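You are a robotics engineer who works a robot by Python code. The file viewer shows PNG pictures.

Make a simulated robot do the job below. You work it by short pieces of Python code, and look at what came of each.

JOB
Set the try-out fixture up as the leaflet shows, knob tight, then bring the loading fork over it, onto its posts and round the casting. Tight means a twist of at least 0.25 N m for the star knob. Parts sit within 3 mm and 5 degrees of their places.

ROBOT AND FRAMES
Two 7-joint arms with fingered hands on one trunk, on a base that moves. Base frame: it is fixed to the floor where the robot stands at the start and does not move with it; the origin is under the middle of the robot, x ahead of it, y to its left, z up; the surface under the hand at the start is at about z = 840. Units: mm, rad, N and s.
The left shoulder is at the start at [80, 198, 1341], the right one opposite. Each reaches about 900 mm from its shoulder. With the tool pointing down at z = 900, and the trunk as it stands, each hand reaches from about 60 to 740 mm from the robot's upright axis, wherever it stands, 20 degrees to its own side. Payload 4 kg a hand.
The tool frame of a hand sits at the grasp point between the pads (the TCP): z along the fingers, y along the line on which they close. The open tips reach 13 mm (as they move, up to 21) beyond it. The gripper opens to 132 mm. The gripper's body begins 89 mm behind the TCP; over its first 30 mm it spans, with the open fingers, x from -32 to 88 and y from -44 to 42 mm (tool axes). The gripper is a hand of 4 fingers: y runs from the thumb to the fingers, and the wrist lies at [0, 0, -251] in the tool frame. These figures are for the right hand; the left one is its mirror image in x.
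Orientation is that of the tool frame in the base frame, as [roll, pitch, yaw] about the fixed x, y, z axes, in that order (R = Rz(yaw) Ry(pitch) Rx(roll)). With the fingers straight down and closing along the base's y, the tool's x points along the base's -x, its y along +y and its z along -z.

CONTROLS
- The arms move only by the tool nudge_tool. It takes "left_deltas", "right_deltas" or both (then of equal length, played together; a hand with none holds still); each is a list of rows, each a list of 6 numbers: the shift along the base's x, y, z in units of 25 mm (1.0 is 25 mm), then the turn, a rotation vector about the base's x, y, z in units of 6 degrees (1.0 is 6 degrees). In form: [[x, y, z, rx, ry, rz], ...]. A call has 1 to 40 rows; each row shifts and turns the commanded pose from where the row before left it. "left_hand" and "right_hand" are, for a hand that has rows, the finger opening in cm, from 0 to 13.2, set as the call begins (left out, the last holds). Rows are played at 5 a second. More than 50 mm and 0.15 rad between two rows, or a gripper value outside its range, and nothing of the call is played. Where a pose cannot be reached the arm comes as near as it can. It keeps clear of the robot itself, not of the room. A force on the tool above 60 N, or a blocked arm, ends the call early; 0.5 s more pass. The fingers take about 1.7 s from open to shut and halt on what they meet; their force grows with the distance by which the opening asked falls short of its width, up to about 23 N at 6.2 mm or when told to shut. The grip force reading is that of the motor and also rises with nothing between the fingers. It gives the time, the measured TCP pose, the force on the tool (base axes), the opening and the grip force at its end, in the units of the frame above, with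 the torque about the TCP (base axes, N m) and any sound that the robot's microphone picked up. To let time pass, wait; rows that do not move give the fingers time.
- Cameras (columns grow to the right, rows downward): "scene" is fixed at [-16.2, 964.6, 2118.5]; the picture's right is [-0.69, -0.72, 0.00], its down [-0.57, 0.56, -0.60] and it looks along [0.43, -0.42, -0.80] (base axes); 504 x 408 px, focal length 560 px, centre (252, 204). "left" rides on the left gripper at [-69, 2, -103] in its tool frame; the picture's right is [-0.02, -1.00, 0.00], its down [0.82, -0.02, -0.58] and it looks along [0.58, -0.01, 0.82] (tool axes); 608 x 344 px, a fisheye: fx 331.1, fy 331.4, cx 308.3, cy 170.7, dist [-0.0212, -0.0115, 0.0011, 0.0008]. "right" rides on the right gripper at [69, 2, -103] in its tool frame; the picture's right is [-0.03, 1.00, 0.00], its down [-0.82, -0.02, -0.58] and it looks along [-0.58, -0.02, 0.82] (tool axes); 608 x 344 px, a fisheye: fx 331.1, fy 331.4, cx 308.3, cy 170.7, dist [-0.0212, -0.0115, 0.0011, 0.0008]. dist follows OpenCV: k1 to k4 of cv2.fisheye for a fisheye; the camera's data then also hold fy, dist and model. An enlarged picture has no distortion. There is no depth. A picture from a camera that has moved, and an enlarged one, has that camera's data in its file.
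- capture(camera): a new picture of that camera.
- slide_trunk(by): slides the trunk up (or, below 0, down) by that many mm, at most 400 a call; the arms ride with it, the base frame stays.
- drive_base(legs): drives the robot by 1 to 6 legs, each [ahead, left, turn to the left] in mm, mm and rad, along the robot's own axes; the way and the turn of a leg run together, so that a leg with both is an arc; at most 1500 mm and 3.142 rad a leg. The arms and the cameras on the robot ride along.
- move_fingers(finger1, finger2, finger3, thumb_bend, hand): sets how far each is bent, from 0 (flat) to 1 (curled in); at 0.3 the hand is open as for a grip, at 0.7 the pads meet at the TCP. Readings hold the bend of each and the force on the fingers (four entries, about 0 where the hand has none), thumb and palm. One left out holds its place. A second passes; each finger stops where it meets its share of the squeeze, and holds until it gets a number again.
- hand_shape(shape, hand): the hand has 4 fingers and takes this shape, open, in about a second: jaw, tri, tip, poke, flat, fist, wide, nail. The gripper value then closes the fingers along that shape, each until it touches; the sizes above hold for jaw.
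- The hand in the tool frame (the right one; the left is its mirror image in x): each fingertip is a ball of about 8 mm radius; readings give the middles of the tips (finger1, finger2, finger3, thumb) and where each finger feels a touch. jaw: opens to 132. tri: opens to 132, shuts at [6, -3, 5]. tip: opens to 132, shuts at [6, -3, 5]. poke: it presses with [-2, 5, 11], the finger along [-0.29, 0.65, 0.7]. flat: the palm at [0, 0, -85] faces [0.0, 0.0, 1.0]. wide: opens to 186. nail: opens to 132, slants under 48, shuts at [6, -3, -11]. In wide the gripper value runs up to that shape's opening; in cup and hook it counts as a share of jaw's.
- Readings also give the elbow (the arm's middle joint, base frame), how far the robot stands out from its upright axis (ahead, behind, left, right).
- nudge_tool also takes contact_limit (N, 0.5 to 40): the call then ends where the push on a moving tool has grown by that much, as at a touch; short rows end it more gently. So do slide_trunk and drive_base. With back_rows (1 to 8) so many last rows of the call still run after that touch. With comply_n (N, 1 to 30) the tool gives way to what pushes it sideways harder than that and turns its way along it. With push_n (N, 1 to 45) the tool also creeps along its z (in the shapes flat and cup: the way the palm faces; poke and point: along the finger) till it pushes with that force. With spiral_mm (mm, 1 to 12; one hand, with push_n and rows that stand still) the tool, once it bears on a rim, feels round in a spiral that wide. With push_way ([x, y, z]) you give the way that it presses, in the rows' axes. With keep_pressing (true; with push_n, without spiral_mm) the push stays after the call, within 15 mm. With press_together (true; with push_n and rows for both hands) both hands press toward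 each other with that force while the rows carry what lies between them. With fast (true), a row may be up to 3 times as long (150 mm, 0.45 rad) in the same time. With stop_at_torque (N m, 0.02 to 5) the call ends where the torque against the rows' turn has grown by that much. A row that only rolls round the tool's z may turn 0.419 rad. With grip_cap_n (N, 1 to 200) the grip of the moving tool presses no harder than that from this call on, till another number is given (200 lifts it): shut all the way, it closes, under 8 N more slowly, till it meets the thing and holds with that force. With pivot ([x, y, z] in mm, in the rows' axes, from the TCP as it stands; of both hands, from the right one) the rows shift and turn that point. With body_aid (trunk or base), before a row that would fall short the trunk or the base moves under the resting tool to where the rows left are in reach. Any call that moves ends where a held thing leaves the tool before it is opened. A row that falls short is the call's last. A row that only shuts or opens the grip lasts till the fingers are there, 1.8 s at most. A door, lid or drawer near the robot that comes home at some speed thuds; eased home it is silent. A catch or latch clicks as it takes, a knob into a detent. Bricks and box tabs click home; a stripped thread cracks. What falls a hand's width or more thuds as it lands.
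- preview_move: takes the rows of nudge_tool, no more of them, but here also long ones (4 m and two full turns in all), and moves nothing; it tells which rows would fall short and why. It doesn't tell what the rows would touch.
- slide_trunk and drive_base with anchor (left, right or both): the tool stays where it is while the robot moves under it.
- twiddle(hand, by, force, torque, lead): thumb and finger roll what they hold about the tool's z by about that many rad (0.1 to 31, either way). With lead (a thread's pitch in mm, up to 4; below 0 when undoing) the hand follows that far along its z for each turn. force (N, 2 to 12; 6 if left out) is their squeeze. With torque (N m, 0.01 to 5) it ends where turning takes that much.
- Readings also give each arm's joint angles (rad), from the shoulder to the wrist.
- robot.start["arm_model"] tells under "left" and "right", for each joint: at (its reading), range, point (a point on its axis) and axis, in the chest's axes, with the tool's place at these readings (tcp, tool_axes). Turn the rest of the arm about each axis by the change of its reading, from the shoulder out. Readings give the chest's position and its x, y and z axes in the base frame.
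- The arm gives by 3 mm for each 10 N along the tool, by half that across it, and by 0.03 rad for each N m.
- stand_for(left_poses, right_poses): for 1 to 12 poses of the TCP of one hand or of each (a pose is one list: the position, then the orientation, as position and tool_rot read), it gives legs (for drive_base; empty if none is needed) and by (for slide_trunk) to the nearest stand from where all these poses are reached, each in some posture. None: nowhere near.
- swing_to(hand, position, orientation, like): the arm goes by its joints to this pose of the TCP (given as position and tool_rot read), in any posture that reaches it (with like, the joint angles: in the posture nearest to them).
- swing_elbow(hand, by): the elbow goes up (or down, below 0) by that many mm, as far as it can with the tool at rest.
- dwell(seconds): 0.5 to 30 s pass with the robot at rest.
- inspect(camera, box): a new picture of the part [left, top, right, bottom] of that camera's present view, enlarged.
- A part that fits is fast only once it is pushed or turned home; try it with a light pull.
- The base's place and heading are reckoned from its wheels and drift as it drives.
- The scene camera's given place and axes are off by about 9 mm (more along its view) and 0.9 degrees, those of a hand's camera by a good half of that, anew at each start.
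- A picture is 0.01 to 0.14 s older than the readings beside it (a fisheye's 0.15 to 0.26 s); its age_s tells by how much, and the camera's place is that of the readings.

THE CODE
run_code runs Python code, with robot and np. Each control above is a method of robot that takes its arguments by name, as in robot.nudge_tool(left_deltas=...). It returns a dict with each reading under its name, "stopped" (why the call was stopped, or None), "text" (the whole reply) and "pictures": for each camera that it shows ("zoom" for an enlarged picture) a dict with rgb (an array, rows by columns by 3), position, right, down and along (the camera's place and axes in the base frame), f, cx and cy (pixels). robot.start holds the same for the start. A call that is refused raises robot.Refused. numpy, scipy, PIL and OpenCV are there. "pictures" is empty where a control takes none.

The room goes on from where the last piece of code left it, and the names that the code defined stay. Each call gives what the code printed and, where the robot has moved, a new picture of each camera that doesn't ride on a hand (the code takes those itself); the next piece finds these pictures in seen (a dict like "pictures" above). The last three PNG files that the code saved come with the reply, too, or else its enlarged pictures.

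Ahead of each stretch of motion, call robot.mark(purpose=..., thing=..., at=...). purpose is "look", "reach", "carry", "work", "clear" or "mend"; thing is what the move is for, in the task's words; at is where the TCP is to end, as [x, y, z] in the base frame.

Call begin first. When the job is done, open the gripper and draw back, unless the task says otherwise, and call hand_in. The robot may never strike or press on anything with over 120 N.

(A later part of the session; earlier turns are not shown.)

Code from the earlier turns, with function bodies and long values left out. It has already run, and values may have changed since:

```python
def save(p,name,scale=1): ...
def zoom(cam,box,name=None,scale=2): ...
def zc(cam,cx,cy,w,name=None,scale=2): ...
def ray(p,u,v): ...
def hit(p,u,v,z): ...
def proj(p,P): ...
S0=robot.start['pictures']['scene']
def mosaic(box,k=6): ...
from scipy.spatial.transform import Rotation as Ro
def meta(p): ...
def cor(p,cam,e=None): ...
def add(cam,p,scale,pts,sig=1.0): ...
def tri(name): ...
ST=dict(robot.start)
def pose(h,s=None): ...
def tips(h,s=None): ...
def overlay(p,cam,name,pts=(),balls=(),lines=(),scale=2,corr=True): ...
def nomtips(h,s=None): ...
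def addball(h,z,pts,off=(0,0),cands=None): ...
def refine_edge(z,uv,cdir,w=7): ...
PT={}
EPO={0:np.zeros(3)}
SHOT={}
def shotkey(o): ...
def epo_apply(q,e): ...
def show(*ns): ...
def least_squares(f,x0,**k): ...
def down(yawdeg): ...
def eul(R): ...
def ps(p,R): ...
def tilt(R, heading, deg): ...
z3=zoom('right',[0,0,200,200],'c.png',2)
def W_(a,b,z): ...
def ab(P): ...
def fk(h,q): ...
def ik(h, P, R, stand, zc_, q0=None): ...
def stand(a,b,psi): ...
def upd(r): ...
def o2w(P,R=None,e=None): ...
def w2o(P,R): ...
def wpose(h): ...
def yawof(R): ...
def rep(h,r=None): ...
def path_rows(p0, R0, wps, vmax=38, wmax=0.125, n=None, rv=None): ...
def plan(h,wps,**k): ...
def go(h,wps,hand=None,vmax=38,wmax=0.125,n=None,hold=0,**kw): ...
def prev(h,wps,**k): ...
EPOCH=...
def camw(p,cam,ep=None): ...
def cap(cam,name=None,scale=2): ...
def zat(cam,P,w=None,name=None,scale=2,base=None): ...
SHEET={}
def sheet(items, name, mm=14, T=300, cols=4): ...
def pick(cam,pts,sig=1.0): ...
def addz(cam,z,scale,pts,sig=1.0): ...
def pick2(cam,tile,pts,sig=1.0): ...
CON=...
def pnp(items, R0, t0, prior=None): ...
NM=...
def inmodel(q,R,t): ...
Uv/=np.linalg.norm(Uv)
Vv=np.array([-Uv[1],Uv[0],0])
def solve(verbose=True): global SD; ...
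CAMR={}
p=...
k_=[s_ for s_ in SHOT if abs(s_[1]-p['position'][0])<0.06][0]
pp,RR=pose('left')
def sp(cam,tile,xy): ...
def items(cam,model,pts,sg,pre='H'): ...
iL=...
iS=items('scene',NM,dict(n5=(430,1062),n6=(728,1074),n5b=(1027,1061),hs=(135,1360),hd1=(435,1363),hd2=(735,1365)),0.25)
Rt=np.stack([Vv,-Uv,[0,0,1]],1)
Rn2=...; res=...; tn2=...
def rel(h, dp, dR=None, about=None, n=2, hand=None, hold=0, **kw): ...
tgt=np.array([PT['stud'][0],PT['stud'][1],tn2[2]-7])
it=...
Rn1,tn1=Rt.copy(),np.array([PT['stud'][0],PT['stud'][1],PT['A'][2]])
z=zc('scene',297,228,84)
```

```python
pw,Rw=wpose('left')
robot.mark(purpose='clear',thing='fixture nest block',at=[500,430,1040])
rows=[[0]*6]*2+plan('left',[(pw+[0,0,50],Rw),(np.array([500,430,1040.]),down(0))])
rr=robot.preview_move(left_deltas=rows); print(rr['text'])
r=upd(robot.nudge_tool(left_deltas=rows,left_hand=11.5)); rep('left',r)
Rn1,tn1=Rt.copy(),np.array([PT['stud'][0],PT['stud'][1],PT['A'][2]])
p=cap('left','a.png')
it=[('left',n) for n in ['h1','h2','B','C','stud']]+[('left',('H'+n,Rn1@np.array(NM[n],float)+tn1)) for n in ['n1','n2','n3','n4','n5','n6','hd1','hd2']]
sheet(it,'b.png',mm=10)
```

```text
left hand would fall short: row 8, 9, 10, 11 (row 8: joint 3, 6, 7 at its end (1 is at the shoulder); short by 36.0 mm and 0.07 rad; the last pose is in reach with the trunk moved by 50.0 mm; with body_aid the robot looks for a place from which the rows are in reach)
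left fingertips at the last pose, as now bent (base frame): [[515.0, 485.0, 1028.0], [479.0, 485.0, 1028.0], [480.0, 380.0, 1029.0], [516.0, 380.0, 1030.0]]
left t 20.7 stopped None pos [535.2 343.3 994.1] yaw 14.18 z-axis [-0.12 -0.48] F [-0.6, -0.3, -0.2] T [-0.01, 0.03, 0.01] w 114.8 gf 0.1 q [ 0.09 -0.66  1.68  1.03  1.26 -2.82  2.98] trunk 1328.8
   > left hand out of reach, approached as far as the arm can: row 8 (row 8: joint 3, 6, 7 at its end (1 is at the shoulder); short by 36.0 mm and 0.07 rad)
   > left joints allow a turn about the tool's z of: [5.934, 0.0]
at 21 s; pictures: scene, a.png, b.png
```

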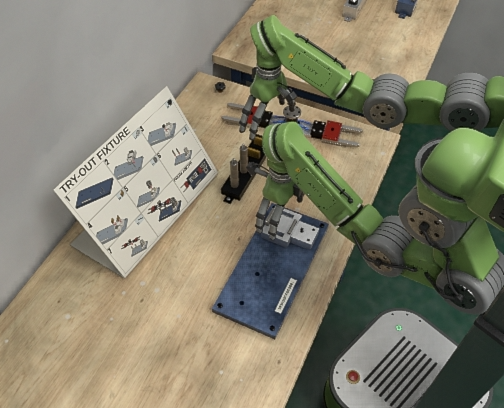

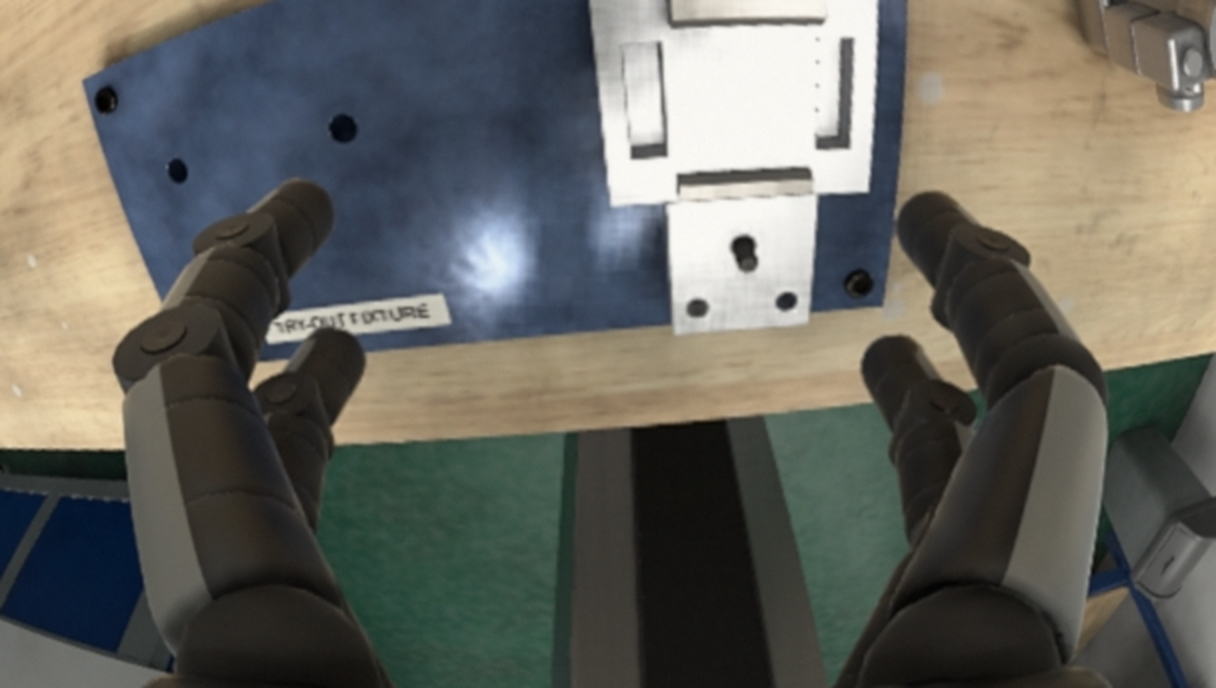

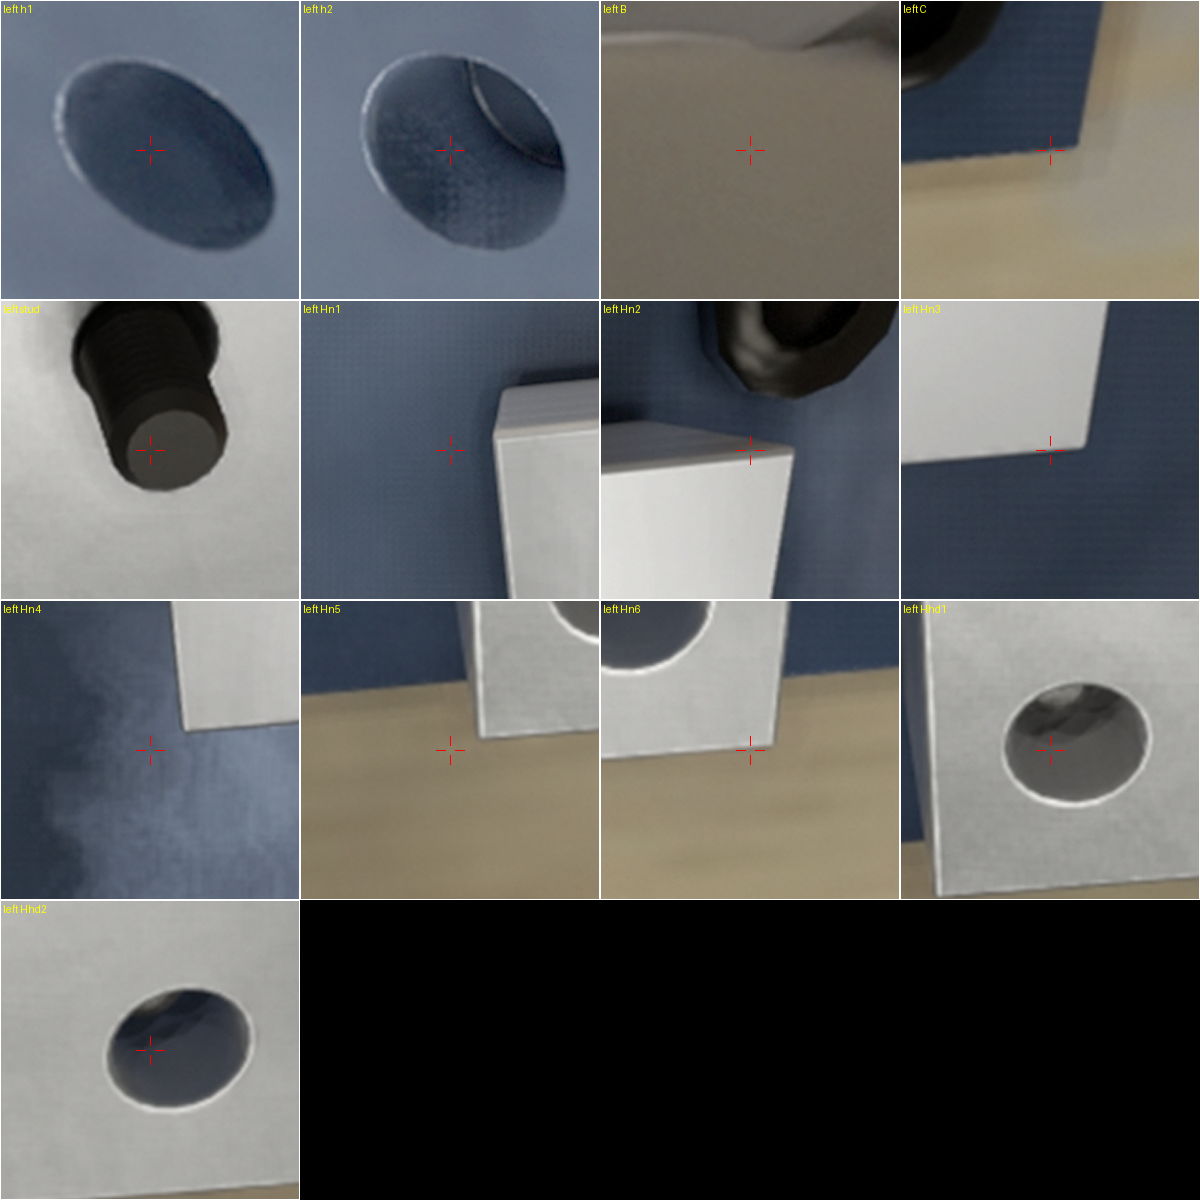

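```python
pick('left',dict(h1=(164,154),h2=(464,151),C=(1077,147),stud=(173,451)))
for n,xy in dict(n1=(494,436),n2=(794,452),n3=(1085,447),n4=(184,731),n5=(479,739),n6=(774,745),hd1=(1077.5,744),hd2=(179,1050)).items():
    PT['P'+n]=Rn1@np.array(NM[n],float)+tn1; pick2('left','H'+n,{'P'+n:xy})
sheet([('scene','P'+n) for n in ['n2','n3','n4','n5','n6','hd1','hd2']]+[('scene','l1')],'a.png',mm=10)
s2=stand(207,-215,58)
for nm,P,yaw,zc_ in [('hover',[1105,38,985],10,1329),('knob',[1105,38,860],10,1204),('h1',[475,532,960],80,1329),('h1up',[475,532,1000],80,1329),('forkp',[491,490,1050],111,1329),('anch',[741,189,1066],0,1329)]:
    q,e,pts=ik('right',P,down(yaw),s2,zc_); print('  ',nm,q.round(2),round(e,1),ab(pts[2]),ab(pts[3]))
print(s2,ST['robot x, y, heading'])
```

```text
hover [ 1.18  1.32 -0.21  0.54  2.46  2.04  0.91] 0.0 [ 578.9 -278.4 1287.4] [ 743.2 -306.6 1245.7]
   knob [ 1.18  1.32 -0.21  0.54  2.46  2.04  0.91] 0.0 [ 578.9 -278.4 1162.4] [ 743.2 -306.6 1120.7]
   h1 [-0.2   1.14 -0.18  0.8   2.37  2.19  0.99] 0.0 [ 471.7 -108.  1258.7] [ 526.7   40.2 1191.2]
   h1up [-0.2   1.15 -0.15  0.86  2.26  2.36  0.87] 0.0 [ 472.  -107.1 1260.8] [ 528.    43.6 1200.1]
   forkp [-0.18  0.75  0.54  0.75  1.92  2.78 -0.04] 0.0 [ 461.6 -144.  1206.9] [ 525.6   15.  1195.7]
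   anch [ 0.57 -0.44  1.64  0.94  1.86  2.84  1.1 ] 44.9 [ 354.1 -281.3 1177. ] [ 507.1 -208.  1149.8]
(np.float64(270.07899603817253), np.float64(-127.00919611985893), np.float64(1.377064779823526)) [109.7, 114.8, 0.013]
at 21 s; pictures: a.png
```

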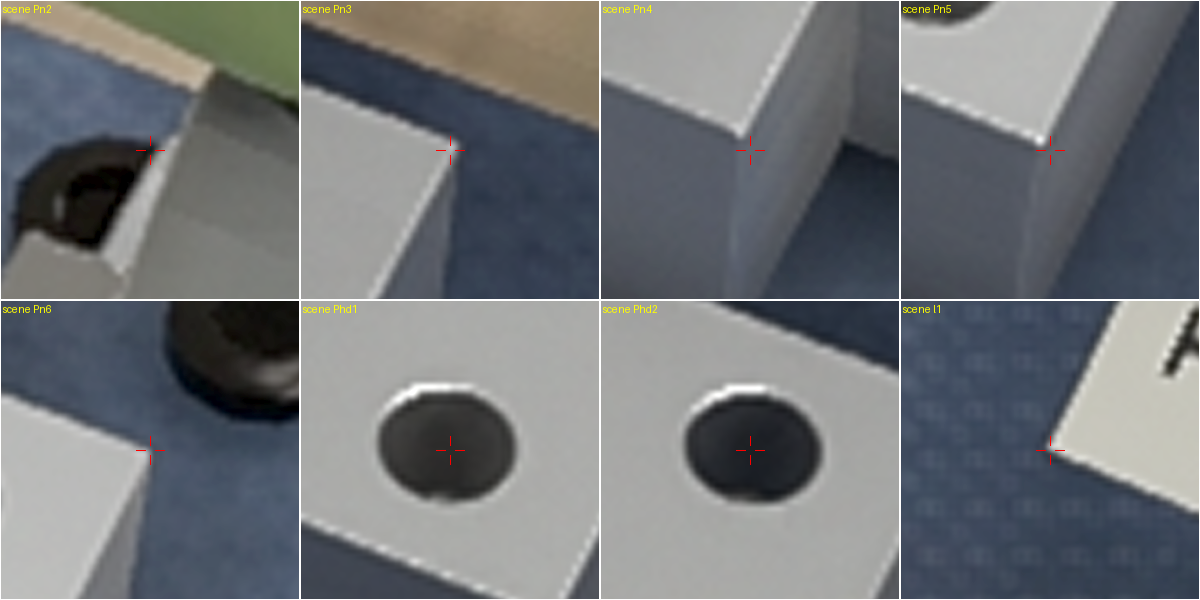

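```python
pick('scene',dict(Pn3=(458,144),Pn4=(741,137),Pn5=(1041,145),Pn6=(152,451),Phd1=(447,443),Phd2=(752,444)))
CON+=[('z','Pn5',x) for x in ['Pn1','Pn2','Pn3','Pn4','Pn6','Phd1','Phd2']]+[('f','Pn5','A',lambda P:(P['Pn5'][2]-P['A'][2]-28)/0.3)]
sol=solve()
ns=['n1','n2','n3','n4','n5','n6','hd1','hd2']
def rigid(Mp,Wp):
    Mp=np.array(Mp,float);Wp=np.array(Wp,float); R,_=Ro.align_vectors(Wp-Wp.mean(0),Mp-Mp.mean(0)); R=R.as_matrix(); return R,Wp.mean(0)-R@Mp.mean(0)
RN,tN=rigid([NM[n] for n in ns],[PT['P'+n] for n in ns]); print('nest',tN.round(2),PT['stud'].round(2),np.degrees(Ro.from_matrix(RN).as_rotvec()).round(2))
def leg_to(x,y,th):
    # world target -> one arc leg
    x0,y0,h0=ST['robot x, y, heading']; P0=o2w(np.array([x0,y0,0.])); h0=h0+EPO[EPOCH][2]
    d=Ro.from_euler('z',-h0).as_matrix()[:2,:2]@(np.array([x,y])-P0[:2]); t=th-h0
    Vm=np.eye(2) if abs(t)<1e-6 else np.array([[np.sin(t),-(1-np.cos(t))],[1-np.cos(t),np.sin(t)]])/t
    v=np.linalg.solve(Vm,d); return [float(v[0]),float(v[1]),float(t)],P0,h0
sA=stand(130,-205,58)
leg,P0,h0=leg_to(*sA); print(leg)
q=None; pr_,Rr_=wpose('right'); pl_,_=wpose('left'); lrel=Ro.from_euler('z',-h0).as_matrix()@(pl_-P0)
for f in np.linspace(0.001,1,7):
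    t=leg[2]*f; Vm=np.array([[np.sin(t),-(1-np.cos(t))],[1-np.cos(t),np.sin(t)]])/t
    P=P0[:2]+Ro.from_euler('z',h0).as_matrix()[:2,:2]@Vm@(np.array(leg[:2])*f)
    q,e,pts=ik('right',pr_,Rr_,(P[0],P[1],h0+t),1329,q)
    print(ab(np.r_[P,0]),q.round(2),round(e,1),'left hand',ab(np.r_[P,0]+Ro.from_euler('z',h0+t).as_matrix()@lrel))
```

```text
cost 68.3 ball r 8.23 epochs {1: array([ 1.9948, -1.9769, -0.0035])}
scene [-1.   2.2 23.6] [ 0.44 -0.19  0.01] sd [2.7 2.3 1.8] [0.1  0.11 0.06]
left [ 1.1  2.6 -5. ] [-0.21  0.07  0.42] sd [0.3 0.4 0.4] [0.11 0.08 0.06]
right [ 0.7 -4.5  6.8] [-0.08  0.69  0.32] sd [0.5 0.4 0.4] [0.14 0.17 0.08]
big: [('scene', 'r2', [-0.1, -0.7])]
nest [507.22 285.66 859.57] [506.75 286.2  901.5 ] [-0.    0.   20.27]
[-110.08689858496197, -273.9920541212621, 1.3676061673423843]
[144.4  67.2   0. ] [-0.45  1.15 -0.06  0.94  1.94  2.76  0.82] 0.0 left hand [622.1 130.5 994.1]
[115.8  27.3   0. ] [-0.28  0.94  0.29  0.82  1.86  2.84  0.8 ] 0.0 left hand [566.9 196.9 994.1]
[ 97. -18.   0.] [-0.1   0.74  0.64  0.68  1.86  2.84  0.85] 0.0 left hand [498.1 249.  994.1]
[ 88.8 -66.3   0. ] [0.07 0.55 0.94 0.57 1.86 2.84 0.9 ] 0.0 left hand [419.4 284.3 994.1]
[  91.8 -115.3    0. ] [0.26 0.36 1.21 0.48 1.86 2.84 0.95] 0.0 left hand [334.7 300.9 994.1]
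[ 105.8 -162.3    0. ] [0.46 0.16 1.46 0.43 1.86 2.84 0.98] 0.0 left hand [248.4 298.  994.1]
[ 130. -205.    0.] [ 0.67 -0.04  1.64  0.46  1.86  2.84  1.  ] 7.0 left hand [165.  275.6 994.1]
at 21 s; pictures: none, as the robot has not moved
```

```python
sA=stand(100,-207,58)
leg,P0,h0=leg_to(*sA); print(leg)
robot.mark(purpose='reach',thing='star knob',at=[1105,38,862])
r=upd(robot.drive_base(legs=[leg],anchor='right'))
EPOCH=2; EPO[2]=EPO[1].copy()
rep('right',r); rep('left'); print(ST['robot x, y, heading'])
pr=cap('right','a.png')
sheet([('right',n) for n in ['knob','r1','r2','r3','k1b','k2','k3','p1t','p2t','j1a','j2a','j2d']],'b.png',mm=25)
```

```text
[-141.52112567145278, -265.5652241468953, 1.3676061673423843]
right t 32.2 stopped None pos [ 726.   207.4 1067.1] yaw 2.81 z-axis [-0.17 -0.1 ] F [0.6, 0.4, -0.2] T [0.03, 0.03, 0.0] w 132.1 gf 0.0 q [0.69 0.13 1.5  0.44 1.83 2.88 0.93] trunk 1328.9
   > cut short: leg 1
left t 32.2 stopped None pos [ 10.4 302.2 995.2] yaw 94.54 z-axis [ 0.39 -0.2 ] F [0.3, 0.1, -0.1] T [0.01, 0.0, -0.03] w 114.8 gf 0.2 q [ 0.09 -0.66  1.68  1.03  1.26 -2.82  2.98] trunk 1328.9
[165.0, -155.1, 1.41]
at 32 s; pictures: scene, a.png, b.png
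```

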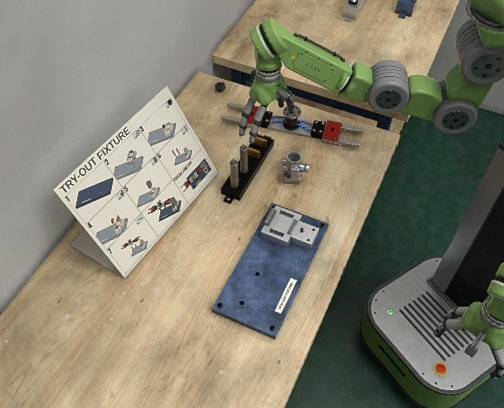

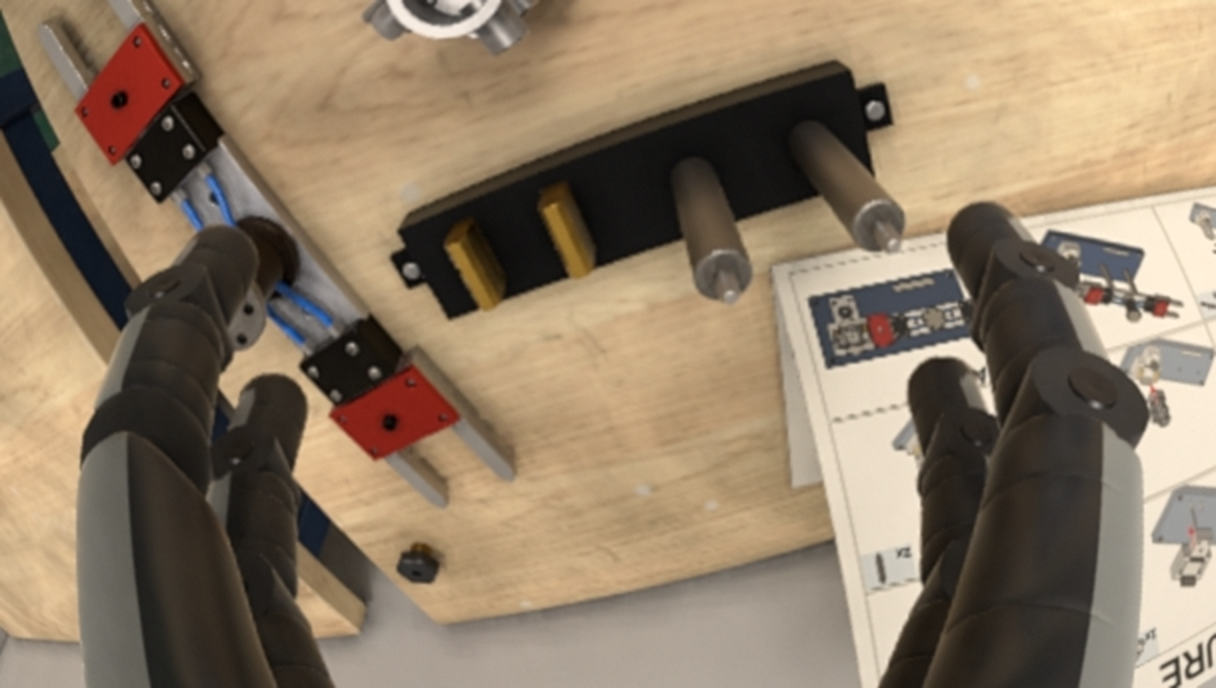

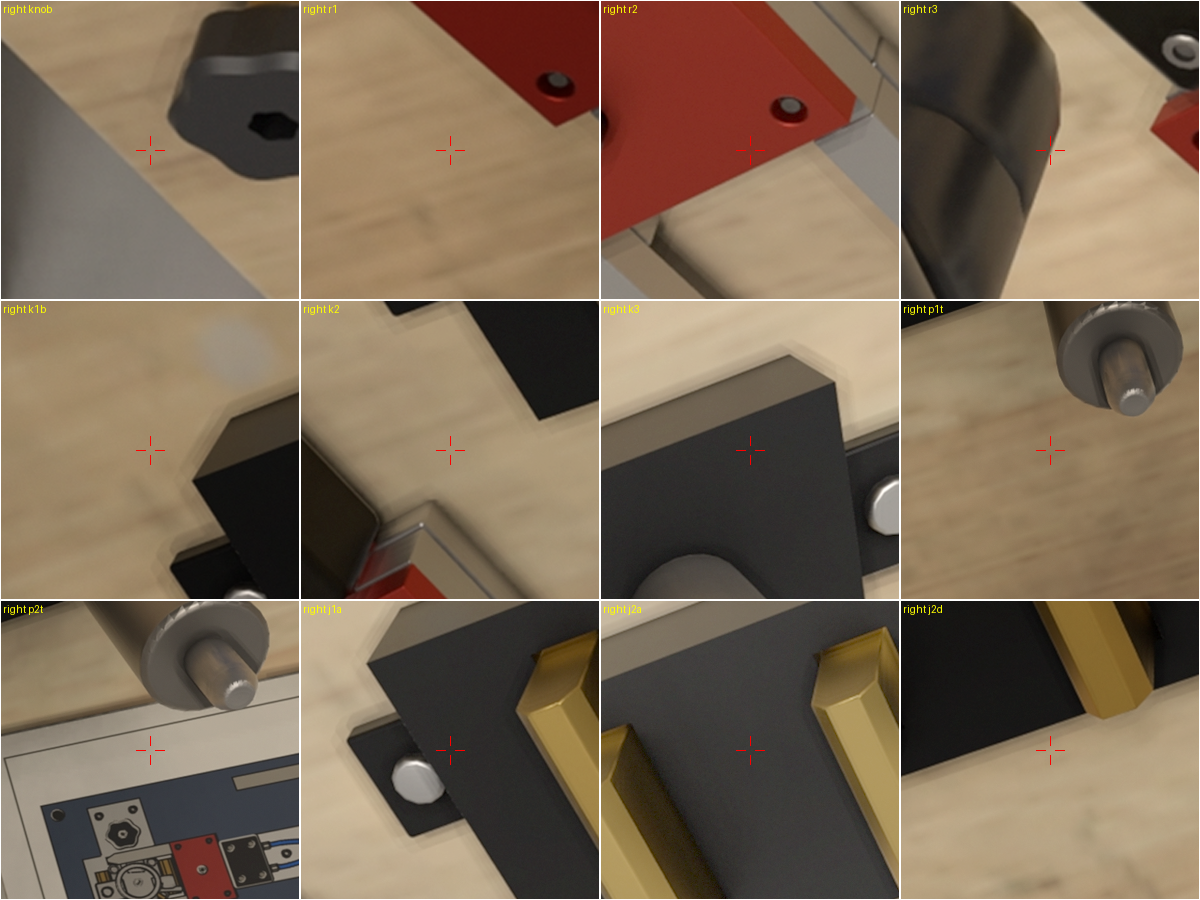

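```python
pick('right',dict(knob=(273,126),r1=(556,126),r2=(851,122),r3=(1151,130),k1b=(231,418),k2=(539,420),k3=(836,383),p1t=(1133,402),p2t=(238,694),j1a=(529,715),j2a=(828,707),j2d=(1136,708)),sig=1.5)
sol=solve()
x0,y0,h0=ST['robot x, y, heading']; print(ab(o2w(np.array([x0,y0,0.]))),np.degrees(h0+EPO[2][2])-20.9, ab(wpose('right')[0]))
Sc=cor(S0,'scene'); t=np.linspace(0,2*np.pi,80); c_=o2w(np.array([x0,y0,0.]))
z=zoom('scene',[300,220,504,408])
overlay(z,'scene','a.png',lines=[np.c_[c_[0]+275*np.cos(t),c_[1]+275*np.sin(t),np.full(80,zz)] for zz in (60,)]+[[W_(500,-340,60),W_(500,300,60)]],scale=2)
```

```text
cost 71.7 ball r 8.21 epochs {1: array([ 2.0365, -2.0466, -0.0035]), 2: array([ 11.8157, -10.9165,  -0.0267])}
scene [-1.1  2.1 23.7] [ 0.44 -0.19  0.01] sd [2.7 2.3 1.8] [0.09 0.11 0.06]
left [ 1.1  2.6 -5. ] [-0.21  0.07  0.42] sd [0.3 0.4 0.4] [0.11 0.08 0.06]
right [ 0.9 -4.5  6.7] [-0.08  0.65  0.31] sd [0.5 0.4 0.4] [0.13 0.16 0.08]
big: [('scene', 'r2', [-0.2, -0.7])]
[  99.  -202.9    0. ] 58.35930758462485 [ 755.2  -79.  1067.1]
at 32 s; pictures: a.png
```

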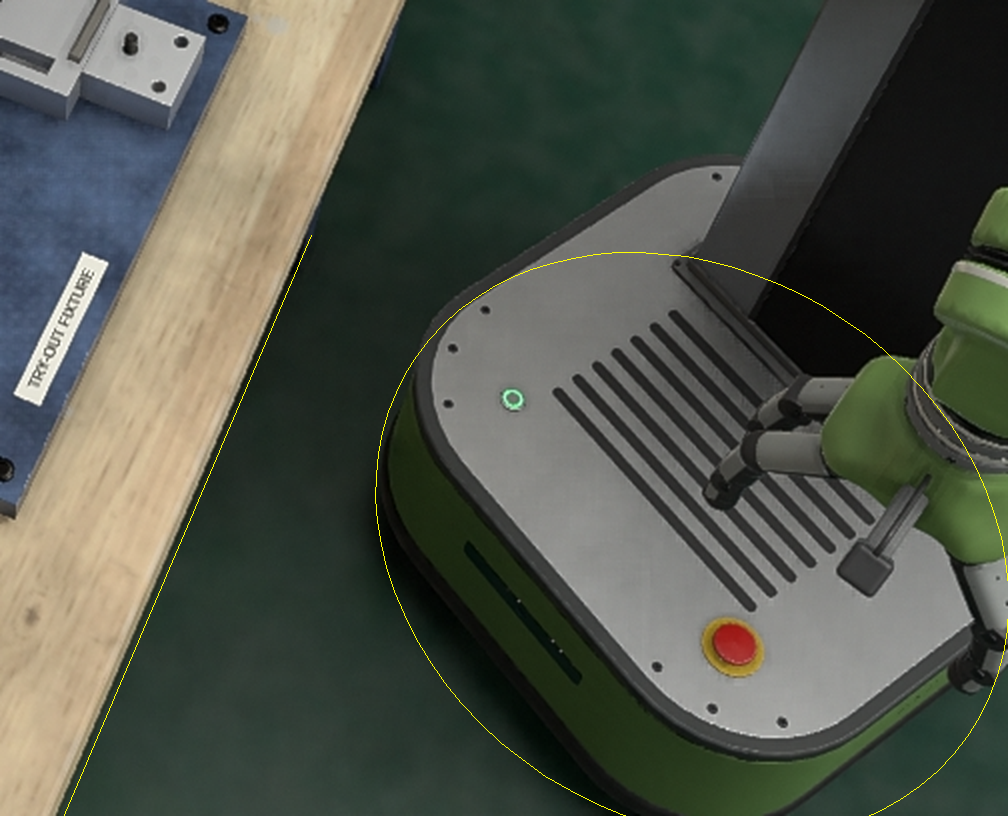

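```python
sB=stand(206,-214,58.36)
leg,P0,h0=leg_to(*sB); leg[2]=0.0; print(leg)
r=upd(robot.drive_base(legs=[leg]))
EPOCH=3; EPO[3]=EPO[2].copy()
rep('right',r); rep('left'); print(ST['robot x, y, heading'])
pr=cap('right','a.png')
sheet([('right',n) for n in ['knob','r1','r2','r3','k2','j1c','j2c','j2d']],'b.png',mm=20)
zK2=zat('right',PT['knob'],w=60,name='c.png')
```

```text
[46.710155605428106, -96.94458876999207, 0.0]
right t 34.0 stopped None pos [ 842.8  223.  1065.2] yaw 1.37 z-axis [-0.4  -0.04] F [0.0, 0.5, -0.4] T [-0.03, 0.02, 0.02] w 132.1 gf 0.1 q [0.69 0.13 1.5  0.43 1.83 2.88 0.93] trunk 1327.7
left t 34.0 stopped None pos [129.4 334.5 995.8] yaw 93.04 z-axis [ 0.16 -0.16] F [-0.1, 0.2, 0.2] T [-0.01, 0.0, -0.02] w 114.8 gf 0.1 q [ 0.09 -0.66  1.68  1.03  1.26 -2.82  2.98] trunk 1327.7
[269.8, -123.9, 1.416]
at 34 s; pictures: scene, a.png, b.png, c.png
```

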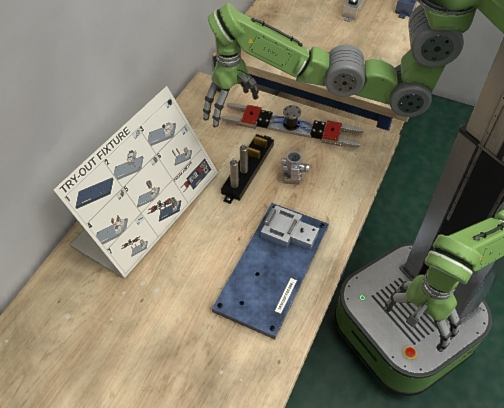

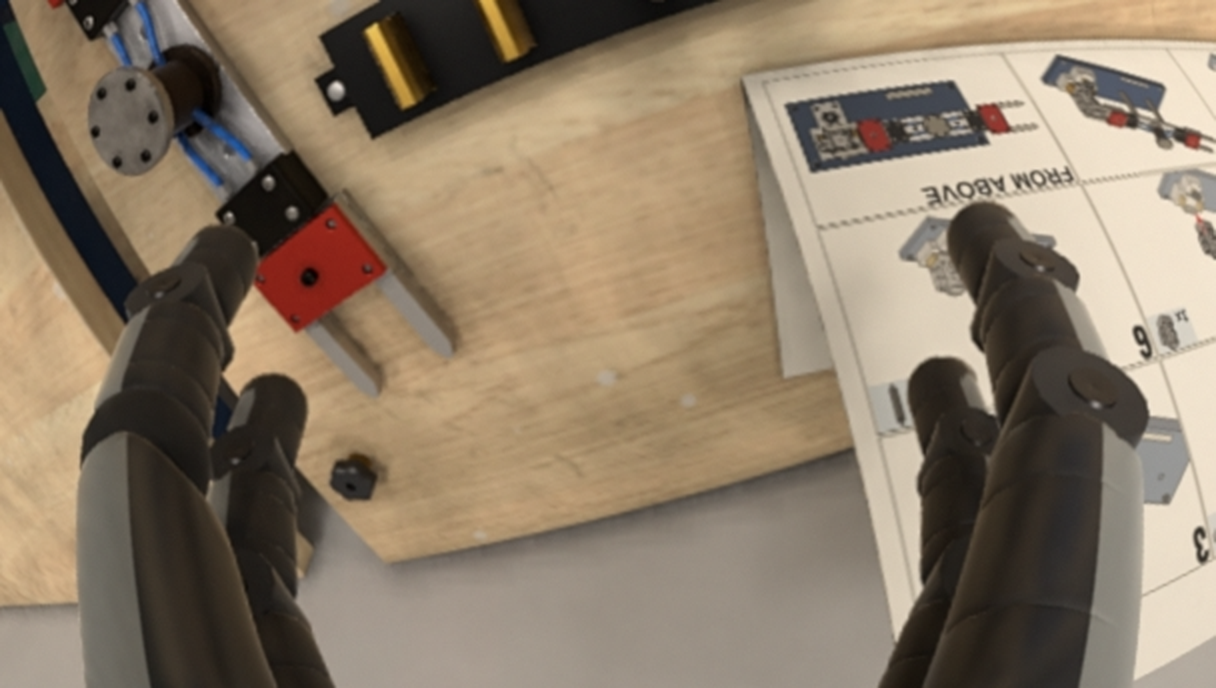

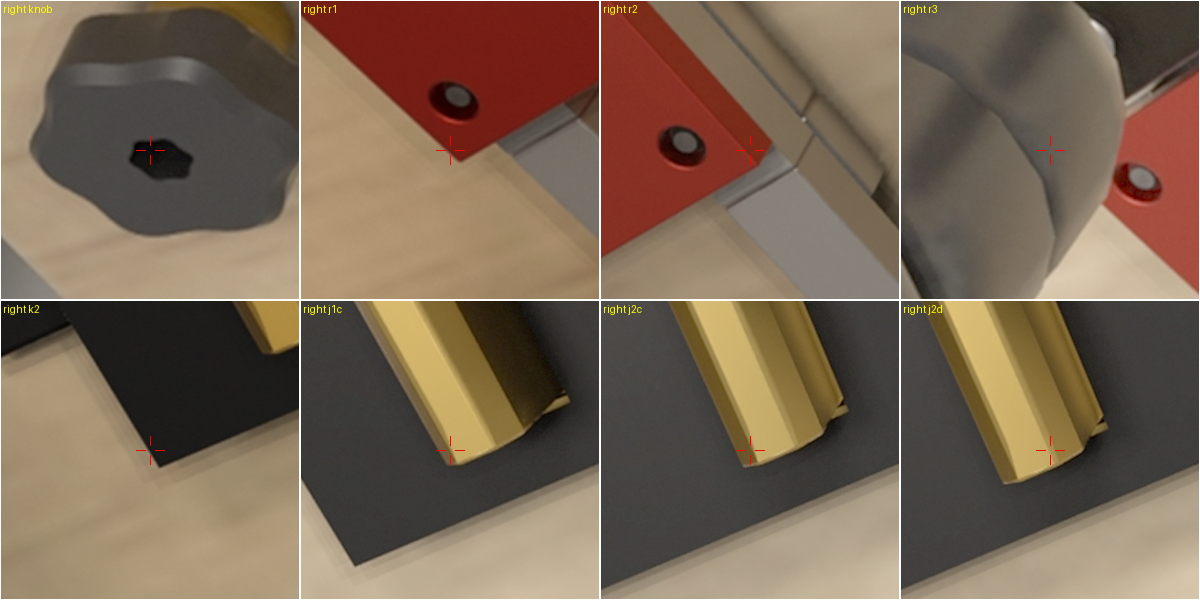

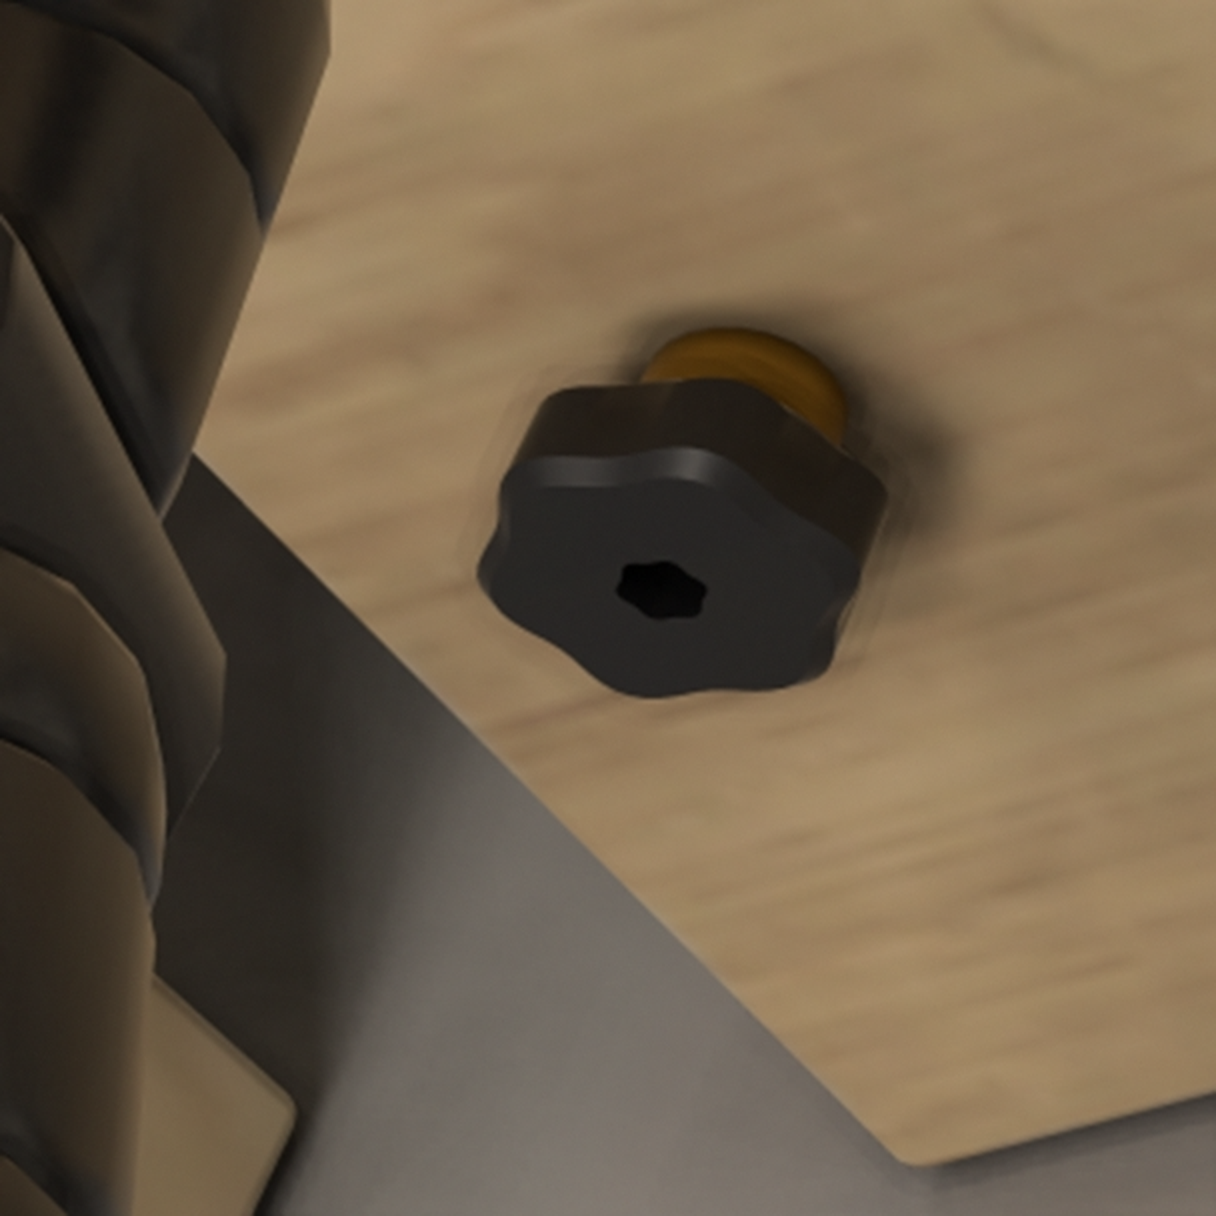

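```python
pick('right',dict(knob=(161,159),r1=(461,162),r2=(758,165),k2=(160,467),j1c=(457,465),j2c=(758,465),j2d=(1057,470)),sig=1.3)
sol=solve(); show('knob')
x0,y0,h0=ST['robot x, y, heading']; print(ab(o2w(np.array([x0,y0,0.]))),np.degrees(h0+EPO[3][2])-20.9)
q=camw(zK2,'right'); Kp=PT['knob']
for uv in [(482,575),(522,480),(695,478),(835,600),(815,680),(650,697)]:
    P=hit(q,uv[0]/2,uv[1]/2,Kp[2]); d=P-Kp; print(uv,round(np.hypot(*d[:2]),1),round(np.degrees(np.arctan2(d[1],d[0])),1))
def tri2(obs):
    Am=np.zeros((3,3));b=np.zeros(3)
    for q_,uv in obs:
        d=ray(q_,*uv); Pm=np.eye(3)-np.outer(d,d); Am+=Pm; b+=Pm@q_['position']
    return np.linalg.solve(Am,b)
Sc=cor(S0,'scene')
z3['ep']=0
print('next bench front corner',ab(tri2([(camw(z3,'right',0),(315/2,520/2)),(Sc,(404.5,115.0))])))
for zz in (880,900,920,940): print(zz,ab(hit(camw(z3,'right',0),315/2,520/2,zz)),ab(hit(Sc,211,54,zz)),ab(hit(Sc,404.5,115,zz)))
print('table far corner',ab(hit(q,915/2,1165/2,841)))
zF2=zoom('scene',[215,70,370,175],'a.png',2.5)
zK3=zat('scene',PT['knob'],name='b.png',scale=2.5)
```

```text
cost 73.5 ball r 8.21 epochs {1: array([ 2.0266, -2.0493, -0.0034]), 2: array([ 11.819 , -10.9304,  -0.0266]), 3: array([  9.417 , -11.5171,  -0.0265])}
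scene [-1.1  2.  23.7] [ 0.44 -0.19  0.01] sd [2.7 2.3 1.8] [0.09 0.11 0.06]
left [ 1.1  2.7 -5. ] [-0.21  0.07  0.42] sd [0.3 0.4 0.4] [0.11 0.08 0.06]
right [ 0.9 -4.5  6.7] [-0.09  0.64  0.32] sd [0.5 0.4 0.4] [0.13 0.16 0.08]
big: [('scene', 'r2', [-0.2, -0.7])]
knob [1105.5   37.4  864.9] sd [1.5 1.  1.2]
[ 205.3 -213.8    0. ] 58.71278665420348
(482, 575) 16.6 -98.3
(522, 480) 17.9 -149.1
(695, 478) 16.9 155.7
(835, 600) 16.3 84.9
(815, 680) 17.4 42.3
(650, 697) 15.9 -17.8
next bench front corner [ 454.6 -478.9  868.5]
880 [ 457.9 -470.   880. ] [1138.6 -473.6  880. ] [ 453.  -461.7  880. ]
900 [ 464.5 -446.6  900. ] [1125.5 -451.1  900. ] [ 451.1 -439.4  900. ]
920 [ 471.1 -423.1  920. ] [1112.3 -428.6  920. ] [ 449.2 -417.2  920. ]
940 [ 477.7 -399.7  940. ] [1099.1 -406.1  940. ] [ 447.2 -394.9  940. ]
table far corner [1158.7 -413.   841. ]
at 34 s; pictures: a.png, b.png
```

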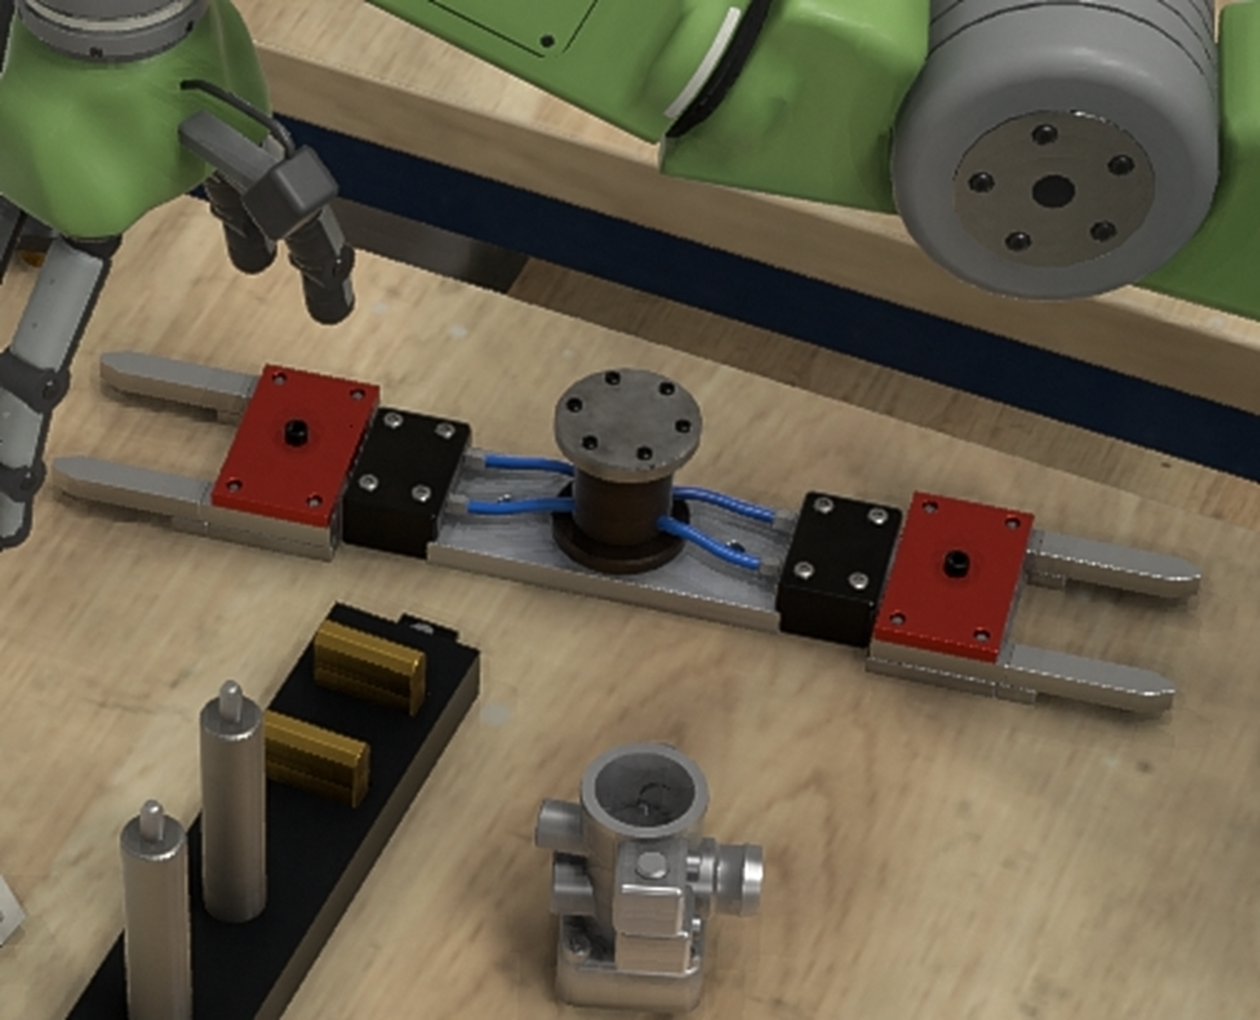

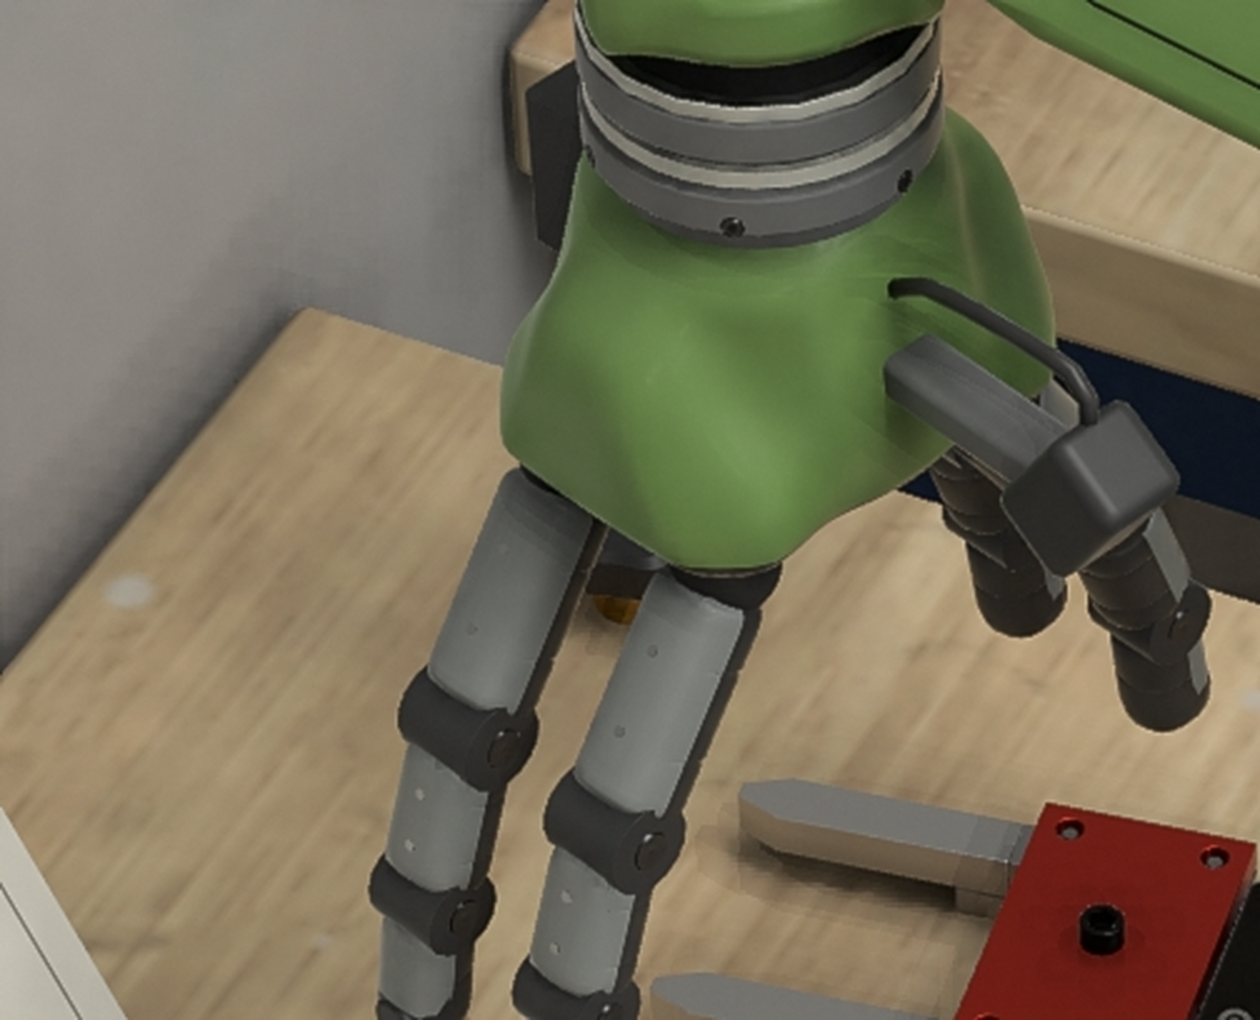

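```python
r=upd(robot.hand_shape(shape='tip',hand='right')); rep('right',r); print(ST['right_fingertips'],ST['right_bend'])
yawK=33
Rk=down(yawK)
Gk=Kp-Rk@np.array([6,-3,0]); Gk[2]=985
rr=prev('right',[(Gk,Rk)])
if 'every row' in rr['text']:
    r=go('right',[(Gk,Rk)],hand=5.5); print(ST['right_fingertips'],ST['right_bend'],ST['right_elbow'])
    pr=cap('right','a.png')
```

```text
right t 34.9 stopped None pos [ 837.4  221.1 1068. ] yaw 1.44 z-axis [-0.23 -0.03] F [0.9, 0.8, -0.2] T [0.0, 0.01, 0.0] w 132.1 gf 0.0 q [0.69 0.13 1.5  0.44 1.83 2.88 0.93] trunk 1328.1
[[17.8, 75.0, 4.9], [-18.2, 74.6, 5.5], [-18.1, -74.0, 4.3], [18.2, -73.8, 4.7]] [0.3, 0.3, 0.3, 0.3]
11 rows: right hand would fall short: row 11 (row 11: the arm is stretched; short by 8.0 mm and 0.017 rad; the last pose is in reach with the trunk moved by -50.0 mm; with body_aid the robot looks for a place from which the rows are in reach)
right fingertips at the last pose, as now bent (base frame): [[1050.0, 118.0, 980.0], [1079.0, 139.0, 980.0], [1163.0, 17.0, 980.0], [1133.0, -4.0, 980.0]]
at 35 s; pictures: scene
```

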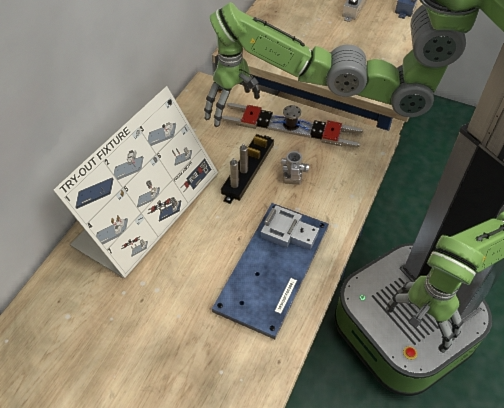

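```python
Gk[2]=1055
rr=prev('right',[(Gk,Rk)]); r2_=prev('right',[(Gk,Rk),(Gk+[4,0,-25],Rk)])
if 'every row' in rr['text']:
    r=go('right',[(Gk,Rk)],hand=5.5); print(ST['right_fingertips'],ST['right_bend'],ST['right_elbow'])
    pr=cap('right','a.png')
    sheet([('right','knob')],'b.png',mm=30,T=600,cols=1)
```

```text
11 rows: every row is in reach
right fingertips at the last pose, as now bent (base frame): [[1050.0, 118.0, 1051.0], [1079.0, 139.0, 1051.0], [1163.0, 17.0, 1051.0], [1133.0, -4.0, 1051.0]]
12 rows: right hand would fall short: row 11 (row 11: the arm is stretched; short by 5.0 mm and 0.0 rad; no clear posture reaches the last pose from here; it does with the base 0.0 mm ahead and -100.0 to the left; it does with the tool turned by [0.14, -0.209, 0.0] rad about the base axes; with body_aid the robot looks for a place from which the rows are in reach)
right fingertips at the last pose, as now bent (base frame): [[1054.0, 118.0, 1026.0], [1083.0, 138.0, 1026.0], [1167.0, 16.0, 1026.0], [1137.0, -4.0, 1026.0]]
right t 37.7 stopped None pos [1111.    44.6 1055.4] yaw 32.66 z-axis [-0.17 -0.15] F [-1.2, 0.5, 0.1] T [0.01, -0.01, 0.03] w 54.2 gf 0.2 q [ 1.19  1.43 -0.02  0.26  2.45  2.05  0.51] trunk 1330.3
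   > right joints allow a turn about the tool's z of: [2.443, -3.491]
[[17.9, 35.1, 5.2], [-17.8, 34.5, 4.9], [-18.3, -35.7, 4.7], [18.2, -35.6, 4.9]] [0.54, 0.54, 0.53, 0.53] [802.4, -3.1, 1315.5]
at 38 s; pictures: scene, a.png, b.png
```

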